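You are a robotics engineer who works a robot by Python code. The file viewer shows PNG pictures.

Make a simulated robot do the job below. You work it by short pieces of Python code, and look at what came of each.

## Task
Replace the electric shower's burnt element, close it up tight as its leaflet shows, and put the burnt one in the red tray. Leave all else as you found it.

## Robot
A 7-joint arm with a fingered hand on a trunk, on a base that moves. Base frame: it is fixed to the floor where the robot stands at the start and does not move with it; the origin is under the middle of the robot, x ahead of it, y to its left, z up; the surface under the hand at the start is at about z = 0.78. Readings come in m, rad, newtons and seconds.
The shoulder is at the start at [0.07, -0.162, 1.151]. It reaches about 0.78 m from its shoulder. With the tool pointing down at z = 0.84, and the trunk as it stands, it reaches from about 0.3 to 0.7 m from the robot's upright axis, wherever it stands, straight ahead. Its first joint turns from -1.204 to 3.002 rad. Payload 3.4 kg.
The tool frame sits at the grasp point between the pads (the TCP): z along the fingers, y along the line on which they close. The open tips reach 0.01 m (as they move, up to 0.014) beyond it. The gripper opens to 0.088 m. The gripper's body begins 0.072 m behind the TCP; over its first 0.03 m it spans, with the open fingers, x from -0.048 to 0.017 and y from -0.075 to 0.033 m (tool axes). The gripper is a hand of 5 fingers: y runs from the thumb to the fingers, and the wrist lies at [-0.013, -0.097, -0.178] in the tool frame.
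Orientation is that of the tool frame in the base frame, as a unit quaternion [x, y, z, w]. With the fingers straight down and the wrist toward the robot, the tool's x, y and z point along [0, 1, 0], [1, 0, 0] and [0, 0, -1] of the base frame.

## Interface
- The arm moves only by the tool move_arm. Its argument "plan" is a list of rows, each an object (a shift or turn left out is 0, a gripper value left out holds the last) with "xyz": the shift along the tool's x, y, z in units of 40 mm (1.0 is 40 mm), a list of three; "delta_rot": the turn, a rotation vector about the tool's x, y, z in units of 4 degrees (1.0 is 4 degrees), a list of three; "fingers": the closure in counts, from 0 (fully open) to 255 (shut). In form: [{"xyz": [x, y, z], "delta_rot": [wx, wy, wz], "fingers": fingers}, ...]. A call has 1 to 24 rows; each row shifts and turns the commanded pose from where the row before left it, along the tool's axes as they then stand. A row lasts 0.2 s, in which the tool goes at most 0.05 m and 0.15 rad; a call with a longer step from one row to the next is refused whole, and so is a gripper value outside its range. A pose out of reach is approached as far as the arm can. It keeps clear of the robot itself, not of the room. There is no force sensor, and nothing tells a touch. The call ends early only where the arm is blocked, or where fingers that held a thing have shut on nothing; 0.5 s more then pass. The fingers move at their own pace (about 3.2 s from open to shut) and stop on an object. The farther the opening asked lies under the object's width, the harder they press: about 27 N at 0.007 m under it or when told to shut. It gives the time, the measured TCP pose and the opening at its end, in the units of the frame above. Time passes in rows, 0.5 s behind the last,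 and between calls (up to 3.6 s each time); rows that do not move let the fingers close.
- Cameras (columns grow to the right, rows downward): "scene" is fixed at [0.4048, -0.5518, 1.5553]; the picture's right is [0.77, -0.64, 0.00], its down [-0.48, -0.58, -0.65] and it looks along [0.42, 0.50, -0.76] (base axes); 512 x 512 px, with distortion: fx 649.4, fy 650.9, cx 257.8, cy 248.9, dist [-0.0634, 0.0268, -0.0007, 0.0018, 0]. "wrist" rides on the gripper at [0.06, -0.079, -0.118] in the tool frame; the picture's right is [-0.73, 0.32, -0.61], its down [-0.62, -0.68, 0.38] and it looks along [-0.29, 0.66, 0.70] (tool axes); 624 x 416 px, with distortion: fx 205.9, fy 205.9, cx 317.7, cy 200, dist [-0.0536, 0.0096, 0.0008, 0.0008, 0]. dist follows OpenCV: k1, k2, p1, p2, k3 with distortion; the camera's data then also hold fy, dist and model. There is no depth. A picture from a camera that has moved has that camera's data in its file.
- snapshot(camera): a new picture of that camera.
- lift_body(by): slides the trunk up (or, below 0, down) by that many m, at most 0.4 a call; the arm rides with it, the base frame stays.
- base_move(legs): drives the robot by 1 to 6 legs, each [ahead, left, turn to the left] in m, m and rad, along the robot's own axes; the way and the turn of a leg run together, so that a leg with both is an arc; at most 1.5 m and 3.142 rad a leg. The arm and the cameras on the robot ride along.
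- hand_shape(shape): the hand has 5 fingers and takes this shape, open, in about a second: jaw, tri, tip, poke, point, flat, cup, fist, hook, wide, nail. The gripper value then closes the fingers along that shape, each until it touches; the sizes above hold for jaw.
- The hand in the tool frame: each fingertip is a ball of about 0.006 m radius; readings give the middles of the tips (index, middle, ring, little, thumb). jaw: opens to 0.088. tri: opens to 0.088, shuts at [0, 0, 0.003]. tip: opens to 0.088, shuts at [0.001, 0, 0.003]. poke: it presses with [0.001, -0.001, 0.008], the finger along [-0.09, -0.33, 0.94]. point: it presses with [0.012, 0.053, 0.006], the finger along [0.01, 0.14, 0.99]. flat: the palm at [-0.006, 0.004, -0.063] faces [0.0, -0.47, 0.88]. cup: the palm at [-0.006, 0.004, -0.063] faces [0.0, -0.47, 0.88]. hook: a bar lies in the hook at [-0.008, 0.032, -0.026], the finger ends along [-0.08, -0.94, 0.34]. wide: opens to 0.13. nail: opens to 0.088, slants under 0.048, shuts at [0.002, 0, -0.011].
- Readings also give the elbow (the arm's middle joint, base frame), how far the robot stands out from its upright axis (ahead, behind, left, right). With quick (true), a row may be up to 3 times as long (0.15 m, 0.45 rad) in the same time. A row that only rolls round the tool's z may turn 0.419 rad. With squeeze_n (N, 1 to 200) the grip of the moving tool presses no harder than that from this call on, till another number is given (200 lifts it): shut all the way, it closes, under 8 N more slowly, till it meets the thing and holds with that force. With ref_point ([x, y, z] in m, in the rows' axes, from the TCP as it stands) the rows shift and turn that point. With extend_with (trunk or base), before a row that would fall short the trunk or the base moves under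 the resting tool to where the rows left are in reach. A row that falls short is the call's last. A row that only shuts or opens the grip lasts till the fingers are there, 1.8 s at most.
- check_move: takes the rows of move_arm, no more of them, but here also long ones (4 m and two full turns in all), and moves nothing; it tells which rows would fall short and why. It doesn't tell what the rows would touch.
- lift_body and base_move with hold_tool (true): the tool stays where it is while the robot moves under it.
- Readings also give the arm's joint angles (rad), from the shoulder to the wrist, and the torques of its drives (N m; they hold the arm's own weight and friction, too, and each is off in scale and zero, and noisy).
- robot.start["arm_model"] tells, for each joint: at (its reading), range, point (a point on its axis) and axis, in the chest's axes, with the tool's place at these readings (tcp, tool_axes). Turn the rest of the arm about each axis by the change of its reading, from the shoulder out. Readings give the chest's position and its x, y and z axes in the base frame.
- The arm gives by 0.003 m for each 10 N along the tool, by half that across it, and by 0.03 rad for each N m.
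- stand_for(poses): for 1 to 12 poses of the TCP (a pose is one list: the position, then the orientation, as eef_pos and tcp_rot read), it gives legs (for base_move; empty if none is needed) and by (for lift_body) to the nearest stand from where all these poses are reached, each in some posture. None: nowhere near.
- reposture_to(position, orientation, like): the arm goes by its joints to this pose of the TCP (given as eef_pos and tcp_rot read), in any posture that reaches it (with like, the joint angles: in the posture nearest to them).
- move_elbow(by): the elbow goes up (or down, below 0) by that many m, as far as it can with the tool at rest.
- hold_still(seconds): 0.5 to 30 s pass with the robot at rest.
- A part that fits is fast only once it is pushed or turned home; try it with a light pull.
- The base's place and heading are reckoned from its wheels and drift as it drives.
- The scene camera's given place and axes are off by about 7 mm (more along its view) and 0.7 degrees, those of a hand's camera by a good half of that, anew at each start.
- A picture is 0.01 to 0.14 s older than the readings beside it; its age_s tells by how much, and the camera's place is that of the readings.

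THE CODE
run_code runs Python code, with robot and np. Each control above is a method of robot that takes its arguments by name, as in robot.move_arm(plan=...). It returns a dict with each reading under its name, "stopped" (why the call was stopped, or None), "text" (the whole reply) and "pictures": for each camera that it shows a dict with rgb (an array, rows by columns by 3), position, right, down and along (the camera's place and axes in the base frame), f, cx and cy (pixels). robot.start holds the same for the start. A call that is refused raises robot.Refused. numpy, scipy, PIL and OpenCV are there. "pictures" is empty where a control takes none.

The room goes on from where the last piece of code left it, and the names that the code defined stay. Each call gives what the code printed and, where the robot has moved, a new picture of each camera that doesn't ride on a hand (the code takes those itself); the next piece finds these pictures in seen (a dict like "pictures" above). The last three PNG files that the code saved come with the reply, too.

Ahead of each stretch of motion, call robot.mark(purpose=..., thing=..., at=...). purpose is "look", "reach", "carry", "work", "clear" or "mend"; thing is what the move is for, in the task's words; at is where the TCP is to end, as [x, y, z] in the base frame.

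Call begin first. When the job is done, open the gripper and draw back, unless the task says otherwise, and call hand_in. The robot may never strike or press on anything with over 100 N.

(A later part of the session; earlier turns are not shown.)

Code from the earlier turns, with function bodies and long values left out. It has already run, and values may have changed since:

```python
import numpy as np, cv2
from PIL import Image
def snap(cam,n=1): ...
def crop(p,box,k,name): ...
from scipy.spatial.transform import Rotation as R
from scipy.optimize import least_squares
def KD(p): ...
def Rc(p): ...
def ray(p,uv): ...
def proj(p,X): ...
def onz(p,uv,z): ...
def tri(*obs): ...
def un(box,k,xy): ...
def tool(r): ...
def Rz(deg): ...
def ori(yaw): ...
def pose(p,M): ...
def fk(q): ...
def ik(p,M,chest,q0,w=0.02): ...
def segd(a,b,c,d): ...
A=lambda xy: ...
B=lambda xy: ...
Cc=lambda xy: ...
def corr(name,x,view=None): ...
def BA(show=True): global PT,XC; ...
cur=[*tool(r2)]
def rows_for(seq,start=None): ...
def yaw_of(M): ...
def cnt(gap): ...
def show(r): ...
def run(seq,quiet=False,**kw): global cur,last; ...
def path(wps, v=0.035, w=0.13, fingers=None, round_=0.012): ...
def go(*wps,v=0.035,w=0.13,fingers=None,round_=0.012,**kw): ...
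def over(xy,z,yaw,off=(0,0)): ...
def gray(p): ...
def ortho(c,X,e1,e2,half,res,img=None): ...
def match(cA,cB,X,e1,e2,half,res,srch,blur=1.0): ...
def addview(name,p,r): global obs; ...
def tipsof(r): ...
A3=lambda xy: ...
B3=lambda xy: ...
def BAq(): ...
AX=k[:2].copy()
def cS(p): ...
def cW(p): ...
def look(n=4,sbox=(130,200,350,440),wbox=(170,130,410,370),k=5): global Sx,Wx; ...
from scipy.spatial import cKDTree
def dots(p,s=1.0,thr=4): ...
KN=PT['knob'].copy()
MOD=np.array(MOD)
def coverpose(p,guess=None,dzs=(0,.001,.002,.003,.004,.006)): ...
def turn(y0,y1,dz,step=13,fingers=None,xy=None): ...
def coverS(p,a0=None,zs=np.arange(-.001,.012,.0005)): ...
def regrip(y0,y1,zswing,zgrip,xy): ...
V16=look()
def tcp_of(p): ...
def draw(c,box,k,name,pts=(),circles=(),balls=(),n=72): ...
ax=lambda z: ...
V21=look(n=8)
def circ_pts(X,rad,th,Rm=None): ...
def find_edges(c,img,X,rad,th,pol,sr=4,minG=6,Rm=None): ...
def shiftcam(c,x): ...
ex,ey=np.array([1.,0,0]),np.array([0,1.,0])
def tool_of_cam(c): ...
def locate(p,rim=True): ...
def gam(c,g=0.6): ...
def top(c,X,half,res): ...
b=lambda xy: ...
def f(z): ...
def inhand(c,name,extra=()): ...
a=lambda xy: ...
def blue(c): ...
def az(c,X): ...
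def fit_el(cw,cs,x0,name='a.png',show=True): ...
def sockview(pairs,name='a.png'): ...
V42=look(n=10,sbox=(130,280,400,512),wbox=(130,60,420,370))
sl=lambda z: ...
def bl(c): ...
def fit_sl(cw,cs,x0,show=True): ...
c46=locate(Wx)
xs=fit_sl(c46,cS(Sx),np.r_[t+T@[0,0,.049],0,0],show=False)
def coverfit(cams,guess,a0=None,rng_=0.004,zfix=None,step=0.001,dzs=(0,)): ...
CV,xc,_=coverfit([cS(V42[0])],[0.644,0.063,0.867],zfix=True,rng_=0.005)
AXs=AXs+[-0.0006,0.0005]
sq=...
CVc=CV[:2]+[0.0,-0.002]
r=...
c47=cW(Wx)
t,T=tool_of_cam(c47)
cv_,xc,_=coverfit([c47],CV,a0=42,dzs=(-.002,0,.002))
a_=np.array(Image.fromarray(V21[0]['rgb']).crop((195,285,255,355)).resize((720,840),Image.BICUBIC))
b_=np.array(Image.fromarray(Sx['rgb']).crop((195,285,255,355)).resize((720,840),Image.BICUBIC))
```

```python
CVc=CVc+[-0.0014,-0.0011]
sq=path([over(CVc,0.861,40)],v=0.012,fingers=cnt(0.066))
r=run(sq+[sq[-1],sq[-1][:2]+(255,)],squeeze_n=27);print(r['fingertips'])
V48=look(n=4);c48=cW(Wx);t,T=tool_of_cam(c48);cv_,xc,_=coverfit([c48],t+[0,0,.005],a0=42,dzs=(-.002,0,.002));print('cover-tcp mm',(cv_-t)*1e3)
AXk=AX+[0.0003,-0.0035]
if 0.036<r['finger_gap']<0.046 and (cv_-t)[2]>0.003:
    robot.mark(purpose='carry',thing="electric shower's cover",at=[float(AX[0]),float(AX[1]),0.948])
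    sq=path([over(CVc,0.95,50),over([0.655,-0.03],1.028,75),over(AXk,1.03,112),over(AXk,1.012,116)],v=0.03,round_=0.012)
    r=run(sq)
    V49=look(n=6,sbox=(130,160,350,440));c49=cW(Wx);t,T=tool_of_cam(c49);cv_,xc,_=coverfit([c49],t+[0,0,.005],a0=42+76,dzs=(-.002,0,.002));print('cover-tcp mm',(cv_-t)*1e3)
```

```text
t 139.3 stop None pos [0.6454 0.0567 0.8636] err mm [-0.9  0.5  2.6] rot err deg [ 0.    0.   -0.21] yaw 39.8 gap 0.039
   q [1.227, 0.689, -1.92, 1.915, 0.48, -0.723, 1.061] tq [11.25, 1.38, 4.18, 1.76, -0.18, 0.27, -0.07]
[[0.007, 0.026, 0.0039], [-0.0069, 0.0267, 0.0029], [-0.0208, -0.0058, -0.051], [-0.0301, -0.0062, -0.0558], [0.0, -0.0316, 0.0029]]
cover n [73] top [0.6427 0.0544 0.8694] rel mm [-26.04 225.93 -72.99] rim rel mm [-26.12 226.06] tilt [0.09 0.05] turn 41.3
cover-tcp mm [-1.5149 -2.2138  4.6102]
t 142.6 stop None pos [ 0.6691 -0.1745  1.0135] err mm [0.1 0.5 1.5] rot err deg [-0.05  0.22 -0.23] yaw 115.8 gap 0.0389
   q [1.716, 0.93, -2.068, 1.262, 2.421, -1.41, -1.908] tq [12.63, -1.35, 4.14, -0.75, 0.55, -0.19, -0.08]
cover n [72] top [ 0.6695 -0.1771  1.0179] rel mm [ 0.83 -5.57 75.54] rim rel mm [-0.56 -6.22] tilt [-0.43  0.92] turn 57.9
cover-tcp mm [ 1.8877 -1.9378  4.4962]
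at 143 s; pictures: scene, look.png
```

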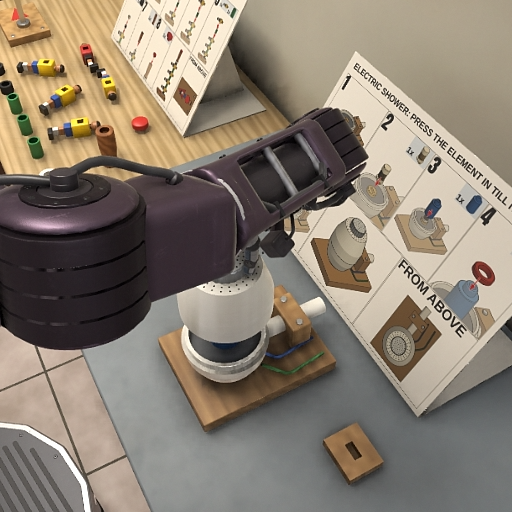

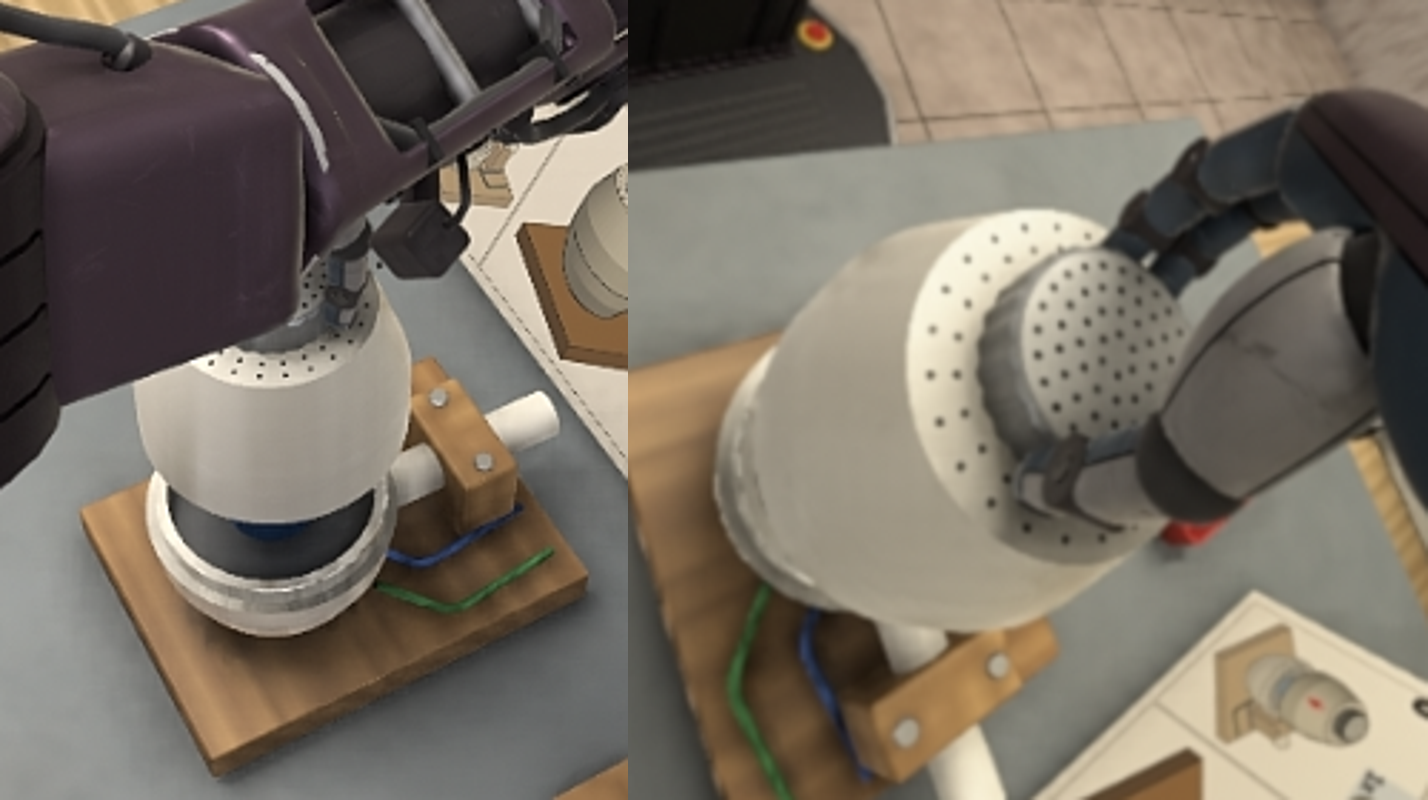

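```python
OFF=(T.T@(cv_-t))[:2];print(OFF)
AXk=AX+[0.0019,-0.0017]
sq=path([over(AXk,0.995,121,OFF),over(AXk,0.955,132,OFF)],v=0.012,round_=0.003)
print(robot.check_move(plan=rows_for(sq))['text'][:200])
r=run(sq)
# reference view, taken while the cover was still on its thread
cref=cW(V16[1]);Dr=dots(cref);Tr=cKDTree(Dr);Xr=KN+[0,0,.00762]+MOD@Rz(11.3).T
x=np.array([0.001,.002,-.0016,0,0,0])
for th in (2,1.5,1):
    d,i=Tr.query(proj(shiftcam(cref,x),Xr));s_=d<th
    x=least_squares(lambda x:np.r_[(proj(shiftcam(cref,x),Xr[s_])-Dr[i[s_]]).ravel()/.2,x[3:]/.002],x,x_scale=.001).x
cref=shiftcam(cref,x);print('ref',x,s_.sum())
FE=[PT['sc1'],PT['sc2'],PT['bNR'],PT['bFL']]+[onz(cref,un((170,130),800/240,(u-733,v)),.7995) for u,v in [(797,668),(892,655)]]
def locate2(p):
    c0=cW(p);F=[]
    for X in FE:
        m=match(cref,c0,X,ex,ey,0.010,0.0004,0.007,2)
        if m and m[1]>.85:F.append((X,m[0]))
    FX=np.array([f[0] for f in F]);FU=np.array([f[1] for f in F])
    s=least_squares(lambda x:np.r_[(proj(shiftcam(c0,x),FX)-FU).ravel()/.2,(x[:3]-[0,.002,-.001])/.001,(x[3:]-xref[3:])/.002],np.zeros(6),x_scale=.001,loss='soft_l1')
    print('locate2',len(F),np.round(s.x*1e3,1),'res %.2f'%s.fun.std());return shiftcam(c0,s.x)
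xref=x
V50=look(n=8);c50=locate2(Wx);t,T=tool_of_cam(c50)
cv_,xc,_=coverfit([c50],t+T@np.r_[OFF,-.0046],a0=42+92,rng_=.002);cv_,xc,_=coverfit([c50,cS(Sx)],t+T@np.r_[OFF,-.0046],a0=42+92,rng_=.002)
```

```text
[-0.0008 -0.0026]
every row is in reach
fingertips at the last pose, as now bent (base frame): [[0.644, -0.156, 0.953], [0.654, -0.146, 0.954], [0.685, -0.159, 1.012], [0.693, -0.153, 1.016], [0.688, -0.194, 0.954]]
t 144.1 stop None pos [ 0.669  -0.1711  0.9562] err mm [0.7 0.7 1.2] rot err deg [-0.04  0.11 -0.16] yaw 131.8 gap 0.0389
   q [1.67, 0.754, -2.295, 1.11, 2.531, -1.414, -2.281] tq [13.42, -0.36, 3.16, -0.94, 0.43, -0.29, -0.04]
ref [ 0.0006  0.0017 -0.0019  0.003  -0.0028 -0.0003] 71
locate2 6 [-0.8  1.5 -1.9  3.3 -1.1 -3.4] res 1.75
cover n [68] top [ 0.6698 -0.1718  0.96  ] rel mm [ 1.05 -0.25 17.64] rim rel mm [ 0.36 -0.96] tilt [-0.46  0.46] turn 13.6
cover n [68, 84] top [ 0.6698 -0.1719  0.9603] rel mm [ 1.1  -0.38 17.97] rim rel mm [ 0.62 -0.62] tilt [-0.16  0.32] turn 13.5
at 144 s; pictures: scene, look.png
```

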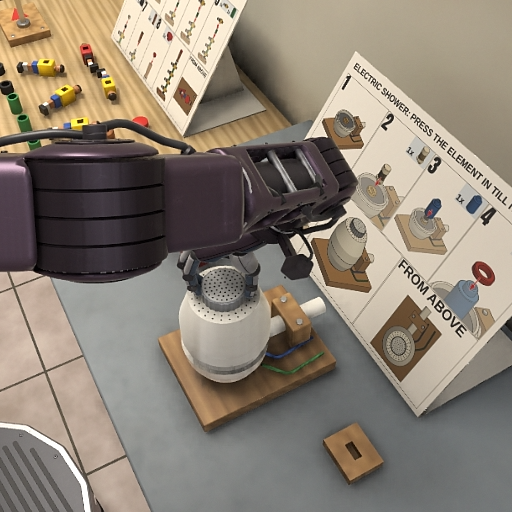

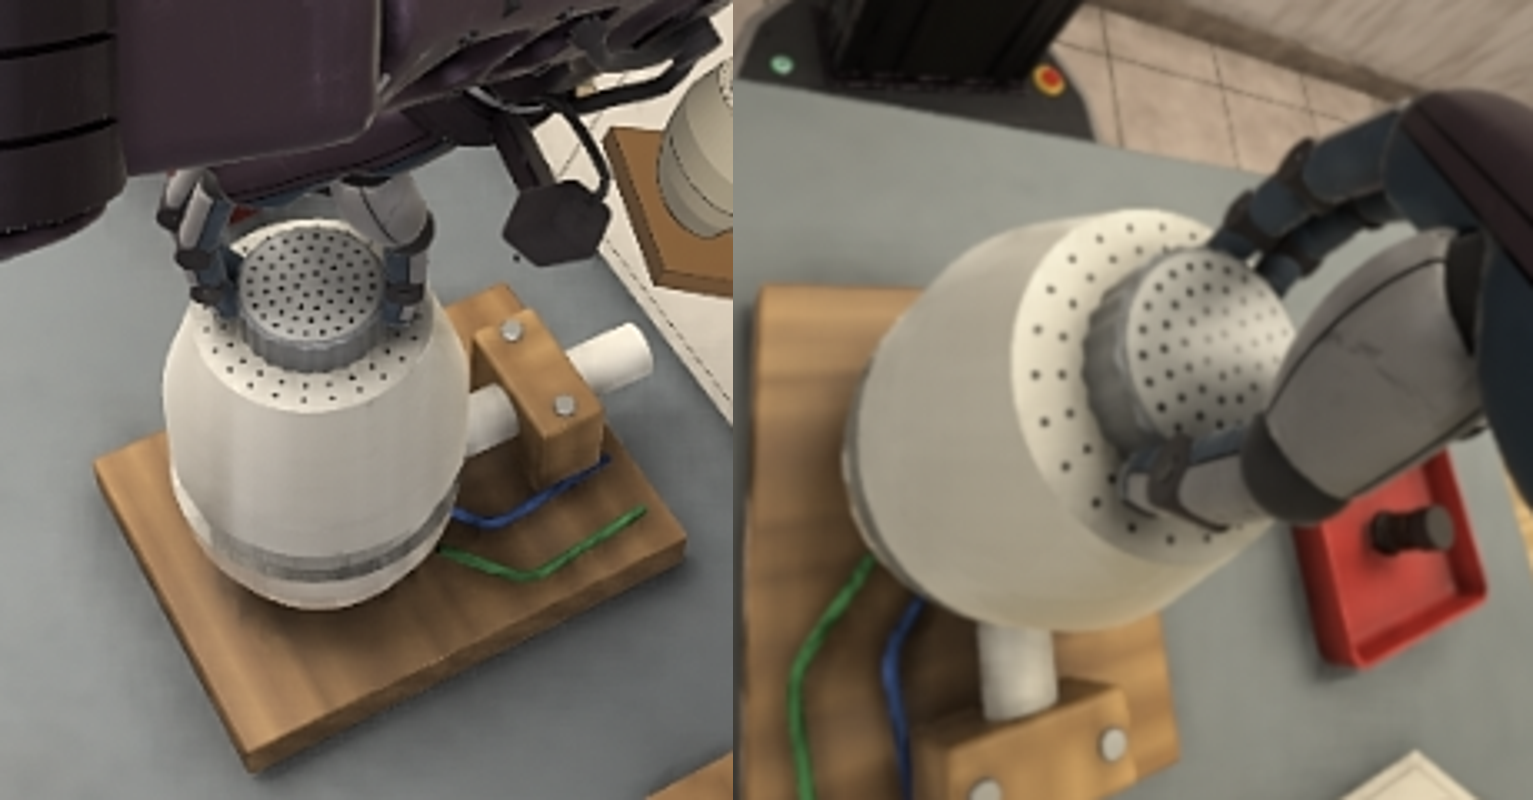

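```python
AXk=AXk+[-0.0007,0.0005]
r=run([over(AXk,z,132,OFF) for z in (0.9525,0.9495,0.9465,0.9445)])
V51=look(n=8);c51=locate2(Wx);t,T=tool_of_cam(c51)
cv_,xc,_=coverfit([c51,cS(Sx)],t+T@np.r_[OFF,-.0046],a0=42+92,rng_=.002,dzs=(-.001,0,.001));coverS(Sx,13)
```

```text
t 145.1 stop None pos [ 0.6668 -0.1698  0.9483] err mm [-0.8  1.5  3.8] rot err deg [-0.04  0.11 -0.31] yaw 131.7 gap 0.0382
   q [1.648, 0.752, -2.288, 1.108, 2.525, -1.398, -2.285] tq [11.19, -0.47, 2.92, -1.49, 0.23, -0.21, -0.12]
locate2 6 [-0.6  1.8 -1.6  1.1 -2.7 -0.2] res 2.14
cover n [70, 86] top [ 0.6685 -0.1716  0.9517] rel mm [-0.16 -0.13  9.36] rim rel mm [-0.27 -0.23] tilt [-0.07  0.07] turn 13.6
scene: n 86 side mm 0.01 rise mm 8.94 turn mod 60 13.4
at 145 s; pictures: scene, look.png
```

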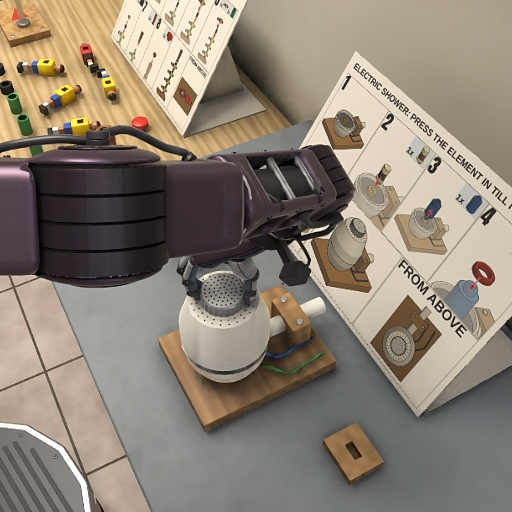

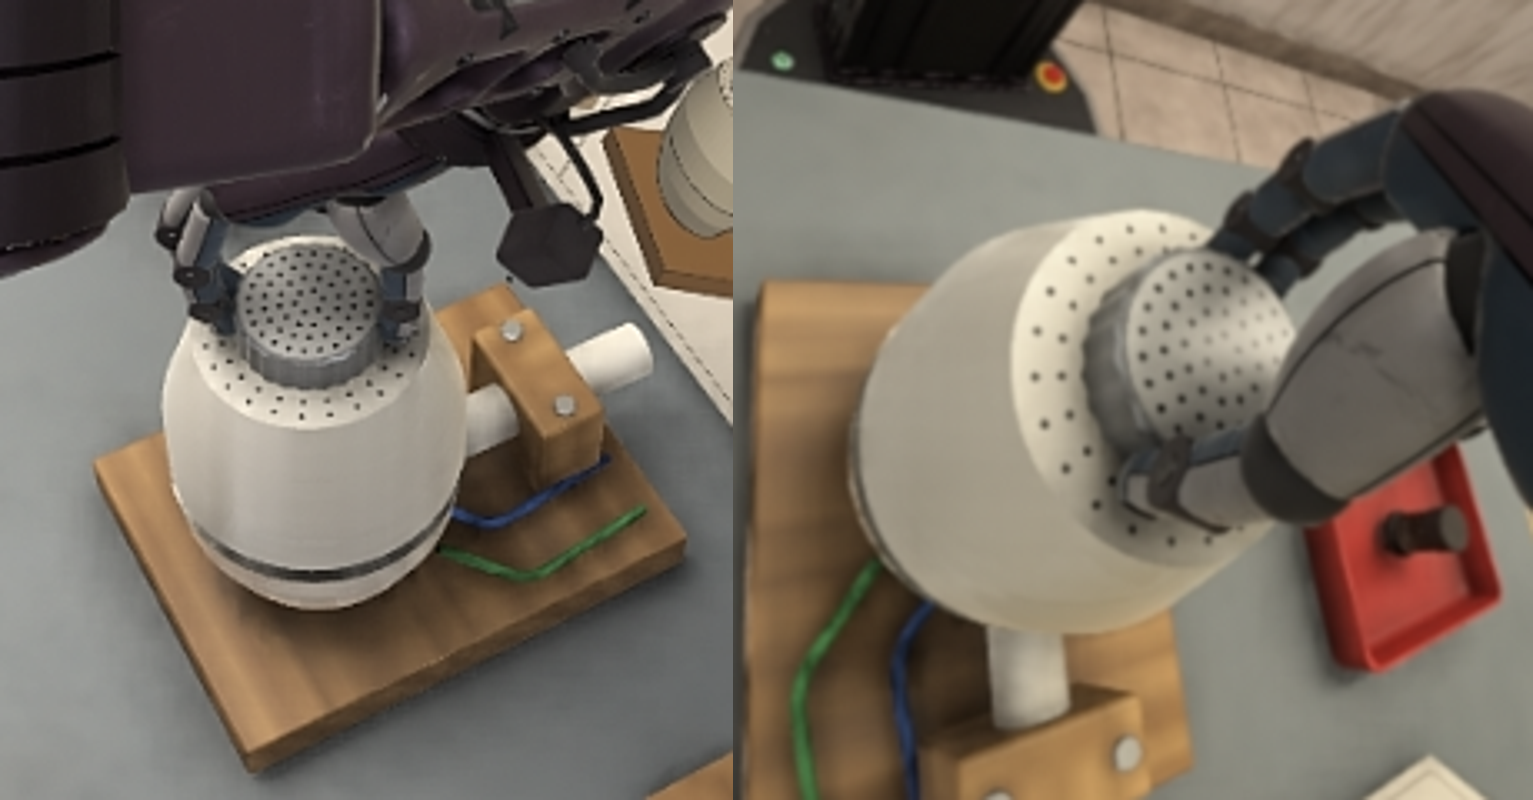

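```python
robot.mark(purpose='work',thing="electric shower's cover",at=[float(AX[0]),float(AX[1]),0.938])
def axis_cmd(y): return AX+np.array([np.interp(y,[-50,135],[.0010,.0010]),np.interp(y,[-50,135],[-.0030,-.0016])])
def stroke(y0,y1,z0,z1,step=13,off=(0,0),fingers=None):
    n=int(np.ceil(abs(y1-y0)/step+1.0));st=np.ones(n);st[0]=.5;st[-1]=.5;u=np.cumsum(st)/st.sum()
    return [over(axis_cmd(y0+(y1-y0)*a),z0+(z1-z0)*a,y0+(y1-y0)*a,off)+(fingers,) for a in u]
r=run(stroke(132,-50,0.9445,0.943,off=OFF));print(r['fingertips'])
V52=look(n=6);coverS(Sx,(13.5-182)%60);coverfit([cW(Wx)],KN+[0,-.001,.0085],a0=13.5-182,rng_=.002,dzs=(-.001,0,.001))
```

```text
t 148.6 stop None pos [ 0.6699 -0.1747  0.946 ] err mm [-2.1  1.2  3. ] rot err deg [ 0.33 -0.24 -0.12] yaw -50.1 gap 0.0377
   q [1.642, 0.946, -2.161, 2.016, 0.768, -1.401, 2.19] tq [10.59, -0.92, 3.79, 0.23, -0.03, -0.06, -0.15]
[[0.0068, 0.0263, 0.0029], [-0.007, 0.0259, 0.0028], [-0.0208, -0.0036, -0.0547], [-0.0309, -0.005, -0.0584], [-0.0005, -0.0324, 0.0035]]
scene: n 34 side mm -0.13 rise mm 7.29 turn mod 60 11.6
cover n [74] top [ 0.6687 -0.1725  0.9502] rel mm [ 0.02 -1.04  7.79] rim rel mm [ 0.41 -0.56] tilt [ 0.31 -0.25] turn 11.7
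at 149 s; pictures: scene, look.png
```

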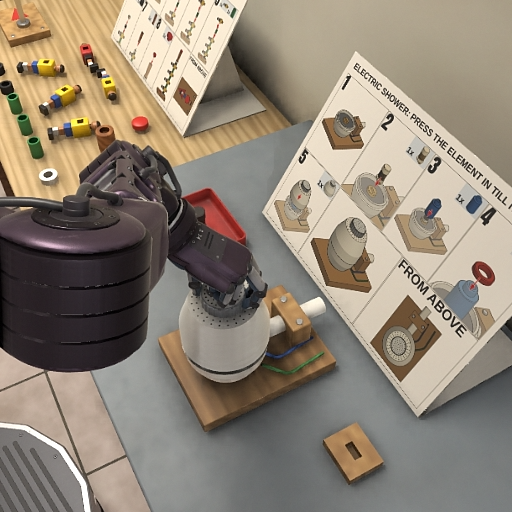

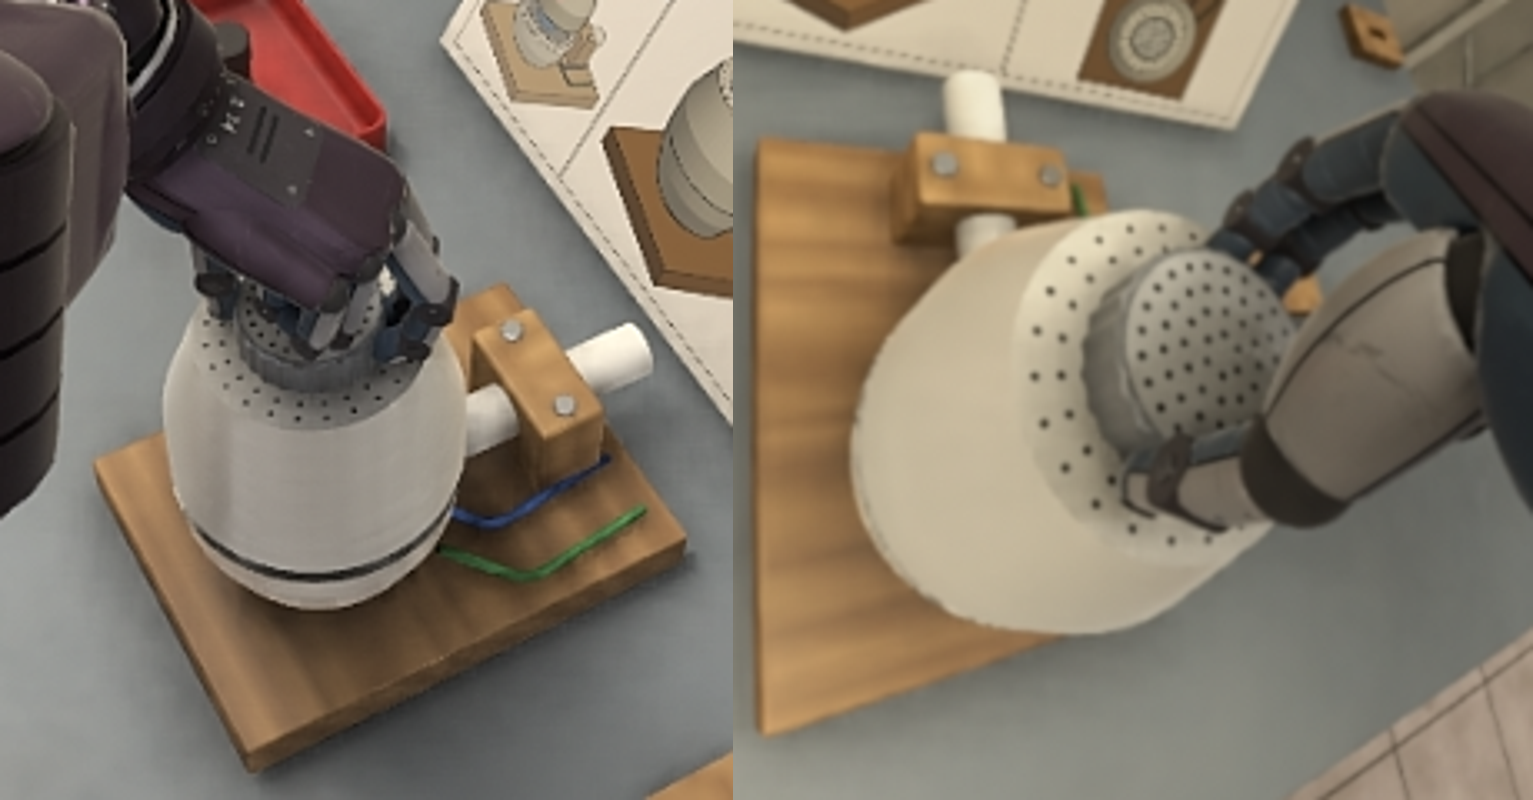

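```python
def swing_back(y0,y1,rise):
    zg=0.9362+rise;zs=zg+0.0025
    p=cur[0].copy();p[2]=zg+0.0005
    sq=[(p,cur[1]),(p,cur[1],cnt(0.066))]
    s2=stroke(y0,y1,zs,zs,step=16)
    s2[-2]=(s2[-2][0]-[0,0,.001],)+s2[-2][1:];s2[-1]=(s2[-1][0]-[0,0,.002],)+s2[-1][1:]
    return run(sq+s2+[s2[-1],s2[-1][:2]+(255,)])
rise=0.00742;ang=11.7;y=-50
for k in range(2):
    r=swing_back(y,132,rise);print(r['fingertips'])
    V=look(n=4);x=coverS(Sx,ang%60);rise=x[1]
    if r['stopped'] or not 0.036<r['finger_gap']<0.046: break
    r=run(stroke(132,-53,cur[0][2],cur[0][2]-0.002));y=-53;rise-=0.00154;ang-=184.5
    V=look(n=4);coverS(Sx,ang%60)
    if r['stopped']: break
```

```text
t 154.4 stop None pos [ 0.668  -0.1719  0.9454] err mm [-1.7  1.2  1.3] rot err deg [ 0.25 -0.02 -0.06] yaw 131.9 gap 0.0404
   q [1.641, 0.747, -2.288, 1.084, 2.531, -1.41, -2.304] tq [13.69, -0.58, 3.27, -0.86, 0.69, -0.17, -0.08]
[[0.0065, 0.0285, 0.0036], [-0.0074, 0.0289, 0.0029], [-0.0215, -0.0056, -0.0511], [-0.031, -0.0058, -0.0562], [-0.0002, -0.0303, 0.0029]]
scene: n 86 side mm 0.03 rise mm 7.47 turn mod 60 11.1
t 158.1 stop None pos [ 0.6673 -0.1734  0.9447] err mm [-2.4  1.1  2.6] rot err deg [-0.07 -0.15 -0.28] yaw -53.3 gap 0.0384
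   q [1.641, 0.925, -2.162, 2.009, 0.796, -1.433, 2.244] tq [11.36, 1.14, 3.08, -0.97, -0.19, -1.22, -0.11]
scene: n 34 side mm -0.00 rise mm 5.74 turn mod 60 7.0
t 163.9 stop None pos [ 0.6675 -0.1733  0.9449] err mm [-2.2 -0.2  2.3] rot err deg [-0.11 -0.04 -0.27] yaw 131.7 gap 0.0397
   q [1.625, 0.752, -2.262, 1.087, 2.506, -1.403, -2.286] tq [13.24, -0.04, 2.86, -0.99, 0.54, -0.5, -0.13]
[[0.0083, 0.0277, 0.0033], [-0.0077, 0.0277, 0.0032], [-0.02, -0.0061, -0.0505], [-0.0304, -0.0065, -0.0555], [-0.0022, -0.0302, 0.0026]]
scene: n 85 side mm 0.02 rise mm 5.94 turn mod 60 5.6
t 167.7 stop None pos [ 0.6681 -0.1728  0.9418] err mm [-1.6  1.7  1.2] rot err deg [ 0.18  0.18 -0.06] yaw -53.1 gap 0.0382
   q [1.651, 0.913, -2.192, 2.0, 0.796, -1.408, 2.253] tq [12.21, 0.12, 4.03, -0.66, -0.64, -0.71, 0.03]
scene: n 31 side mm 0.04 rise mm 4.29 turn mod 60 -1.4
at 168 s; pictures: scene, look.png
```

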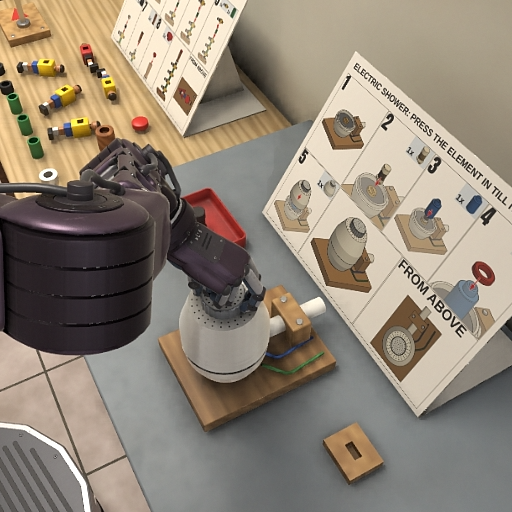

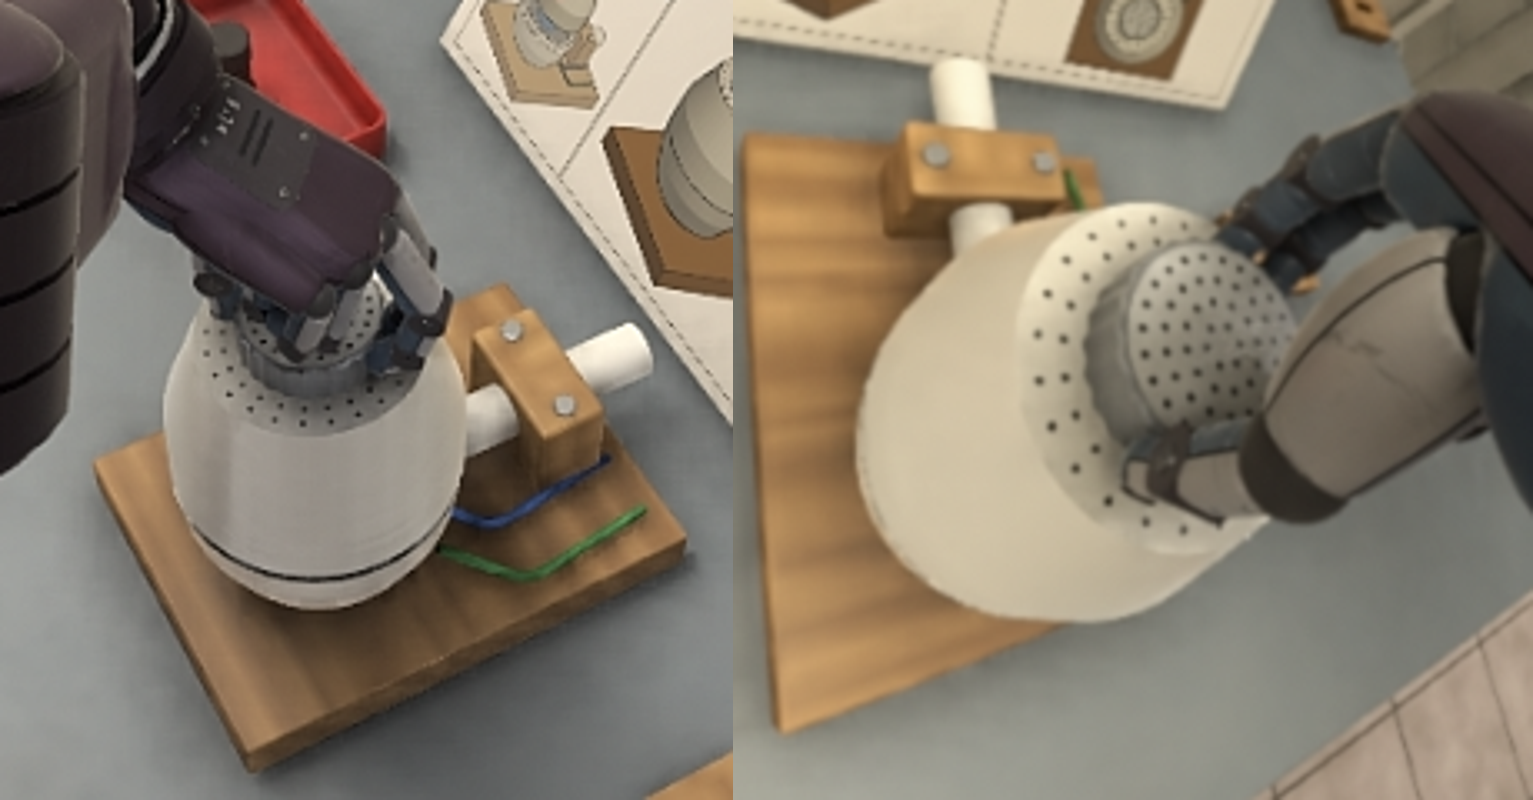

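```python
ang=0.5
for k in range(2):
    r=swing_back(y,132,rise);print(r['fingertips'])
    V=look(n=4);x=coverS(Sx,ang%60);rise=x[1];ang=x[2]
    if r['stopped'] or not 0.036<r['finger_gap']<0.046: break
    r=run(stroke(132,-51,cur[0][2],cur[0][2]-0.002));y=-51;rise-=0.00152;ang-=183
    V=look(n=4);coverS(Sx,ang%60)
    if r['stopped']: break
```

```text
t 173.8 stop None pos [ 0.6689 -0.173   0.9445] err mm [-0.8  0.1  3.4] rot err deg [-0.08  0.21  0.09] yaw 132.1 gap 0.04
   q [1.634, 0.747, -2.276, 1.084, 2.517, -1.41, -2.295] tq [13.77, 0.2, 2.73, -1.27, 0.48, -0.23, -0.03]
[[0.0078, 0.0286, 0.0029], [-0.0078, 0.0294, 0.0029], [-0.021, -0.0057, -0.0502], [-0.0299, -0.0054, -0.0549], [-0.0004, -0.0298, 0.0028]]
scene: n 85 side mm 0.01 rise mm 4.38 turn mod 60 -1.7
t 177.4 stop None pos [ 0.6685 -0.1732  0.9423] err mm [-1.2  1.3  3.2] rot err deg [-0.04  0.11  0.01] yaw -51.0 gap 0.0375
   q [1.625, 0.937, -2.154, 2.011, 0.77, -1.414, 2.203] tq [10.21, 0.69, 3.16, -0.51, -0.29, -0.47, -0.17]
scene: n 33 side mm -0.09 rise mm 2.75 turn mod 60 54.5
t 183.6 stop None pos [ 0.668  -0.1738  0.9428] err mm [-1.7 -0.7  3.2] rot err deg [-0.25  0.02 -0.06] yaw 131.9 gap 0.0391
   q [1.613, 0.756, -2.243, 1.084, 2.491, -1.412, -2.285] tq [13.79, -0.05, 3.44, -1.01, 0.68, -0.19, -0.12]
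[[0.0072, 0.0275, 0.0032], [-0.0071, 0.0289, 0.0026], [-0.0207, -0.0055, -0.0512], [-0.03, -0.007, -0.0569], [-0.0002, -0.0299, 0.0035]]
scene: n 87 side mm 0.05 rise mm 2.82 turn mod 60 53.7
t 187.4 stop None pos [ 0.669  -0.172   0.9415] err mm [-0.7  2.5  3.9] rot err deg [ 0.08 -0.22 -0.1 ] yaw -51.1 gap 0.0378
   q [1.651, 0.932, -2.182, 2.018, 0.775, -1.407, 2.222] tq [10.6, 2.57, 2.2, -0.34, 0.21, -1.51, -0.27]
scene: n 32 side mm -0.06 rise mm 1.06 turn mod 60 50.7
at 187 s; pictures: scene, look.png
```

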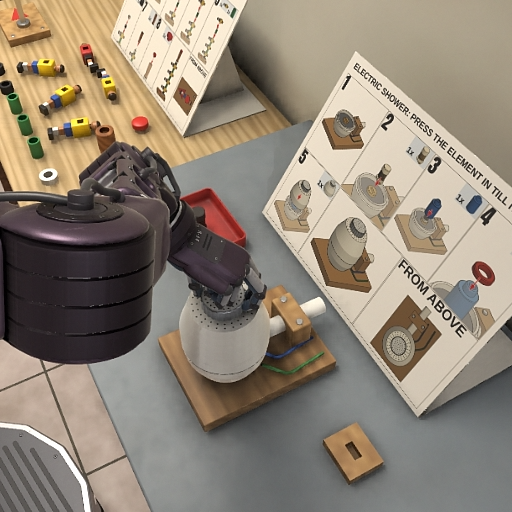

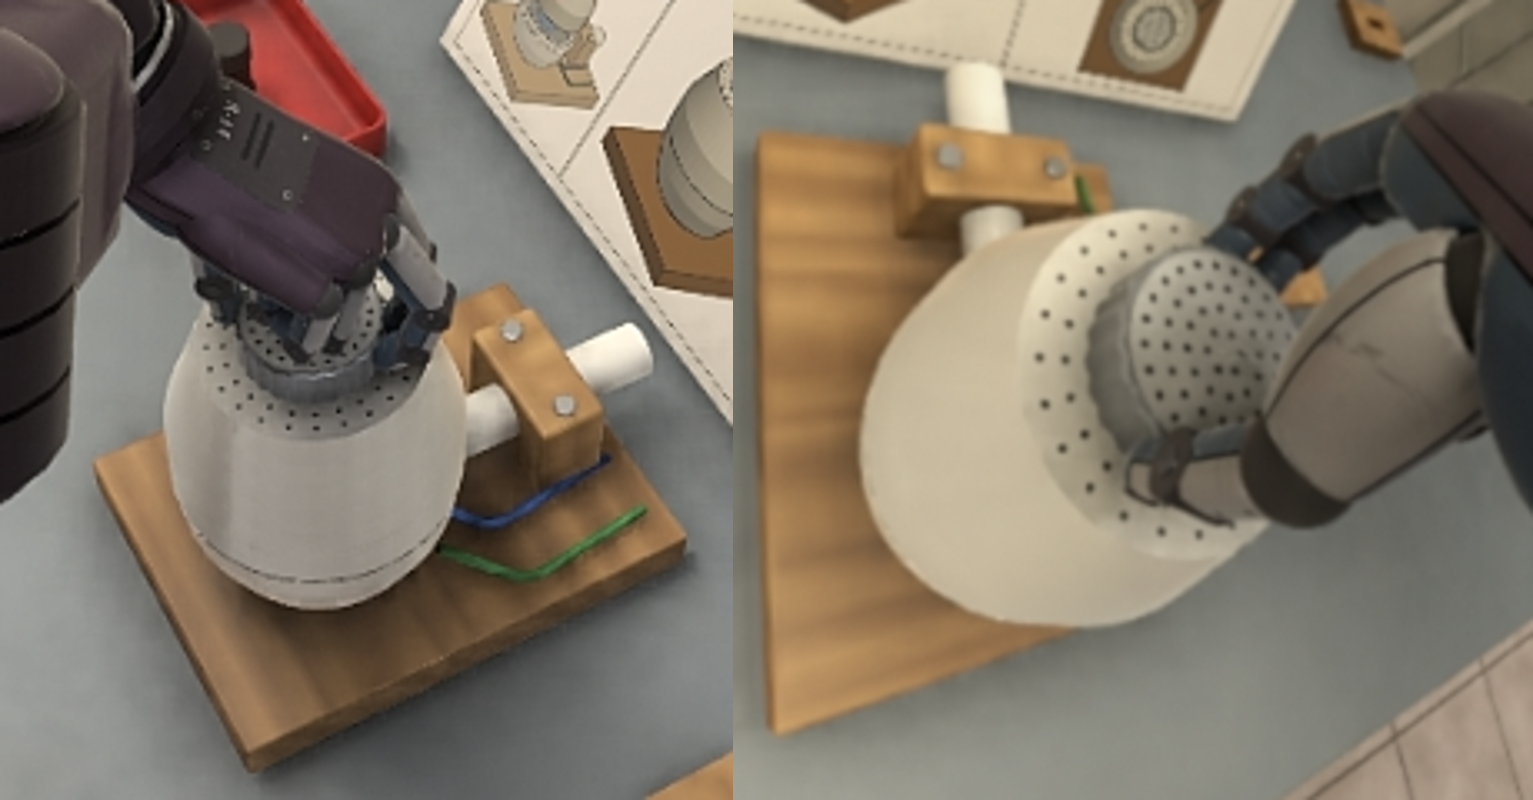

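```python
r=swing_back(y,134,rise-0.001);print(r['fingertips'])
V=look(n=8);x=coverS(Sx,ang%60);rise=x[1];ang=x[2];print('deg left',rise/0.003*360)
yend=134-rise/0.003*360+12
r=run(stroke(134,yend,cur[0][2],cur[0][2]-0.0012,step=12));ang-=134-yend;y=yend
V53=look(n=8);coverS(Sx,ang%60);coverfit([cW(Wx)],KN+[0,-.001,.001],a0=ang,rng_=.002,dzs=(-.001,0,.001));print('expected',ang%60,y)
```

```text
t 193.1 stop None pos [ 0.6682 -0.1727  0.9419] err mm [-1.5  0.4  4.9] rot err deg [-0.15  0.06 -0.06] yaw 133.9 gap 0.0395
   q [1.635, 0.723, -2.32, 1.068, 2.541, -1.407, -2.344] tq [13.63, 0.05, 3.08, -1.14, 0.33, -0.21, -0.09]
[[0.0084, 0.0277, 0.0021], [-0.0071, 0.0289, 0.0026], [-0.0209, -0.0055, -0.0502], [-0.03, -0.0068, -0.0553], [0.0008, -0.0299, 0.0033]]
scene: n 90 side mm -0.00 rise mm 1.34 turn mod 60 50.5
deg left 160.72149167550927
t 196.3 stop None pos [ 0.668  -0.1712  0.9402] err mm [-1.7  3.   4.4] rot err deg [-0.18 -0.14  0.34] yaw -14.4 gap 0.0379
   q [1.438, 1.185, -1.925, 2.072, 0.569, -1.045, 1.529] tq [9.8, 3.77, 5.19, -1.43, -0.85, -1.22, 0.04]
scene: n 47 side mm 0.05 rise mm -0.06 turn mod 60 25.0
cover n [72] top [ 0.6685 -0.1719  0.9446] rel mm [-0.21 -0.43  2.22] rim rel mm [-0.38  0.55] tilt [0.64 0.12] turn 25.4
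expected 21.801423402315777 -14.72149167550927
at 196 s; pictures: scene, look.png
```

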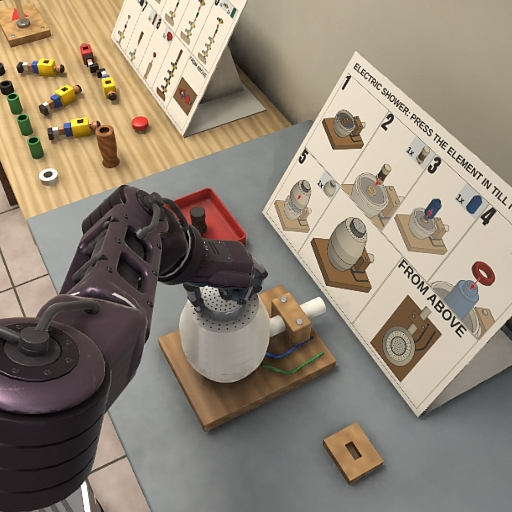

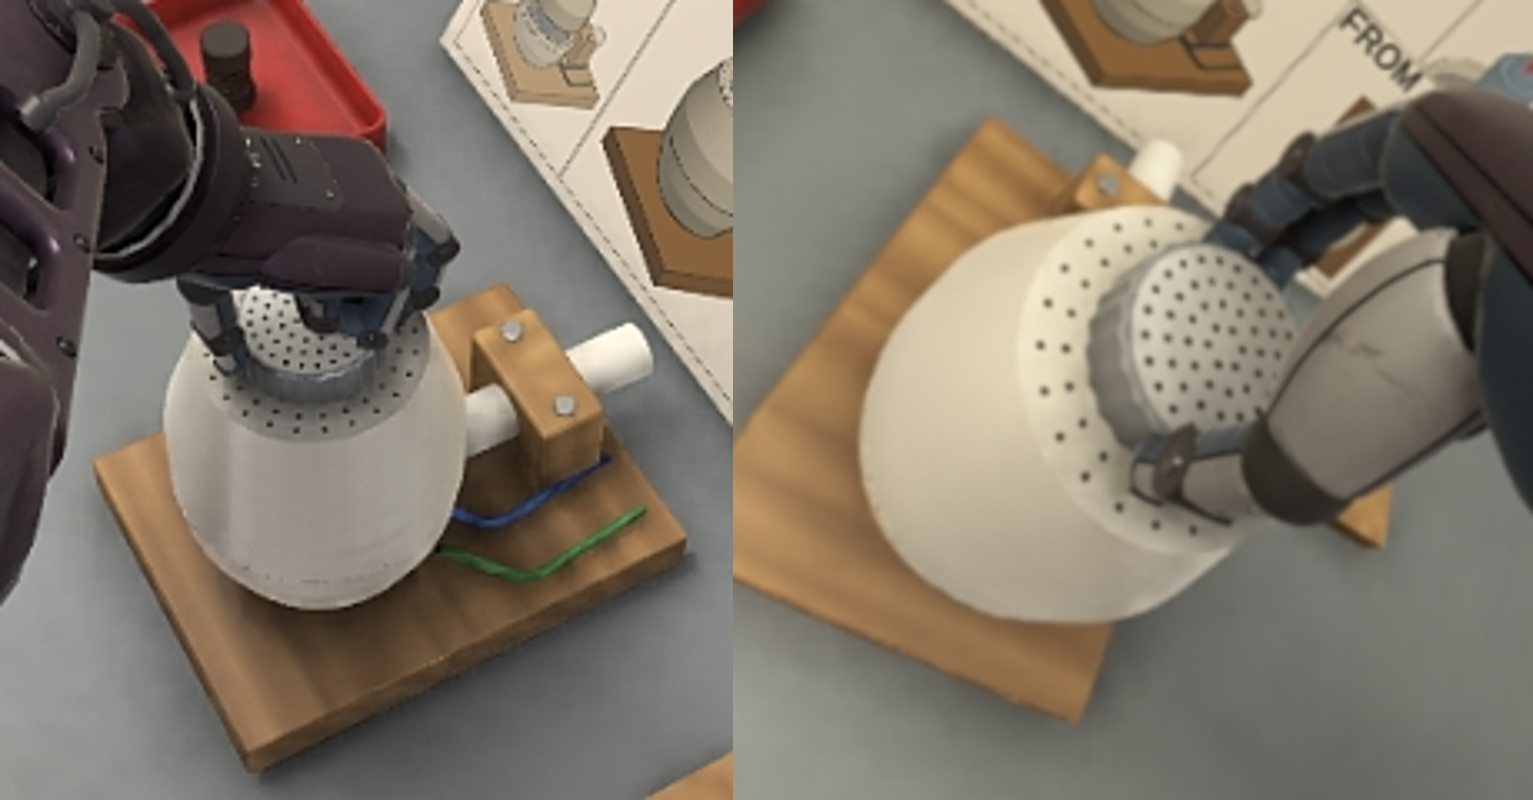

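```python
def tighten(d):
    global y
    p=cur[0].copy();n=int(np.ceil(d/4))
    r=run([(p,ori(y-d*(i+1)/n)) for i in range(n)]);y-=d;print(r['fingertips'])
    V=look(n=8);_,xx,_=coverfit([cW(Wx)],KN+[0,-.001,.001],rng_=.002,dzs=(-.001,0,.001));coverS(Sx,xx[5]%60);return V
V54=tighten(16)
```

```text
t 197.6 stop None pos [ 0.6689 -0.1723  0.9382] err mm [-0.8  1.9  2.4] rot err deg [ 0.37 -0.19  0.72] yaw -30.0 gap 0.037
   q [1.4, 1.114, -1.873, 2.073, 0.585, -1.272, 1.782] tq [9.52, 4.32, 4.15, -0.53, -0.4, -1.48, 0.2]
[[0.0091, 0.0285, 0.0033], [-0.0064, 0.0306, 0.0031], [-0.0216, -0.0039, -0.055], [-0.0313, -0.0054, -0.0586], [-0.0022, -0.0295, 0.0014]]
cover n [72] top [ 0.6671 -0.1734  0.9434] rel mm [-1.57 -1.92  1.06] rim rel mm [-1.86 -1.18] tilt [0.48 0.19] turn 12.9
scene: n 38 side mm -0.02 rise mm -0.18 turn mod 60 12.8
at 198 s; pictures: scene, look.png
```

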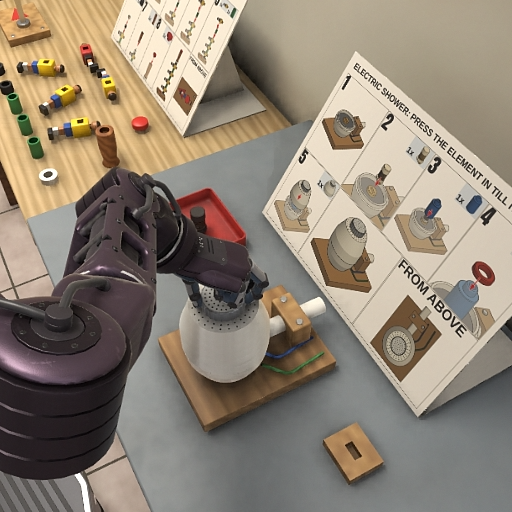

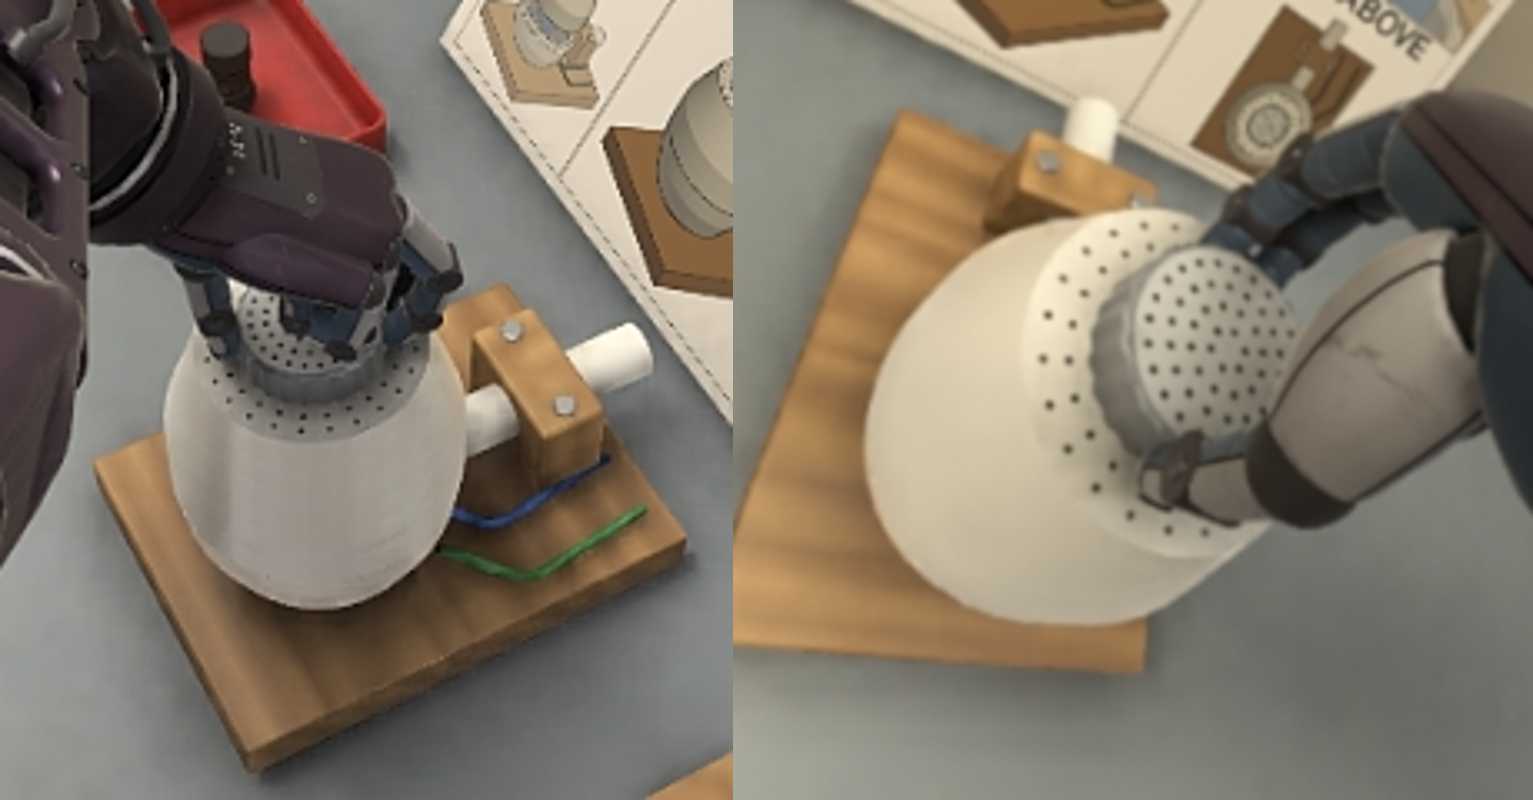

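```python
V55=tighten(8)
```

```text
t 198.5 stop None pos [ 0.6689 -0.1721  0.9382] err mm [-0.8  2.1  2.4] rot err deg [ 0.25 -0.52  1.54] yaw -37.2 gap 0.0359
   q [1.391, 1.072, -1.873, 2.059, 0.599, -1.361, 1.902] tq [10.54, 4.41, 4.11, -1.16, 0.08, -1.8, 0.39]
[[0.01, 0.0276, 0.0025], [-0.0064, 0.0306, 0.0031], [-0.0216, -0.0039, -0.055], [-0.0313, -0.0054, -0.0586], [-0.0053, -0.0298, 0.0022]]
cover n [73] top [ 0.6686 -0.1727  0.9423] rel mm [-0.12 -1.19 -0.12] rim rel mm [-0.12 -1.01] tilt [ 0.12 -0.  ] turn 12.9
scene: n 34 side mm -0.02 rise mm -0.15 turn mod 60 12.7
at 198 s; pictures: scene, look.png
```

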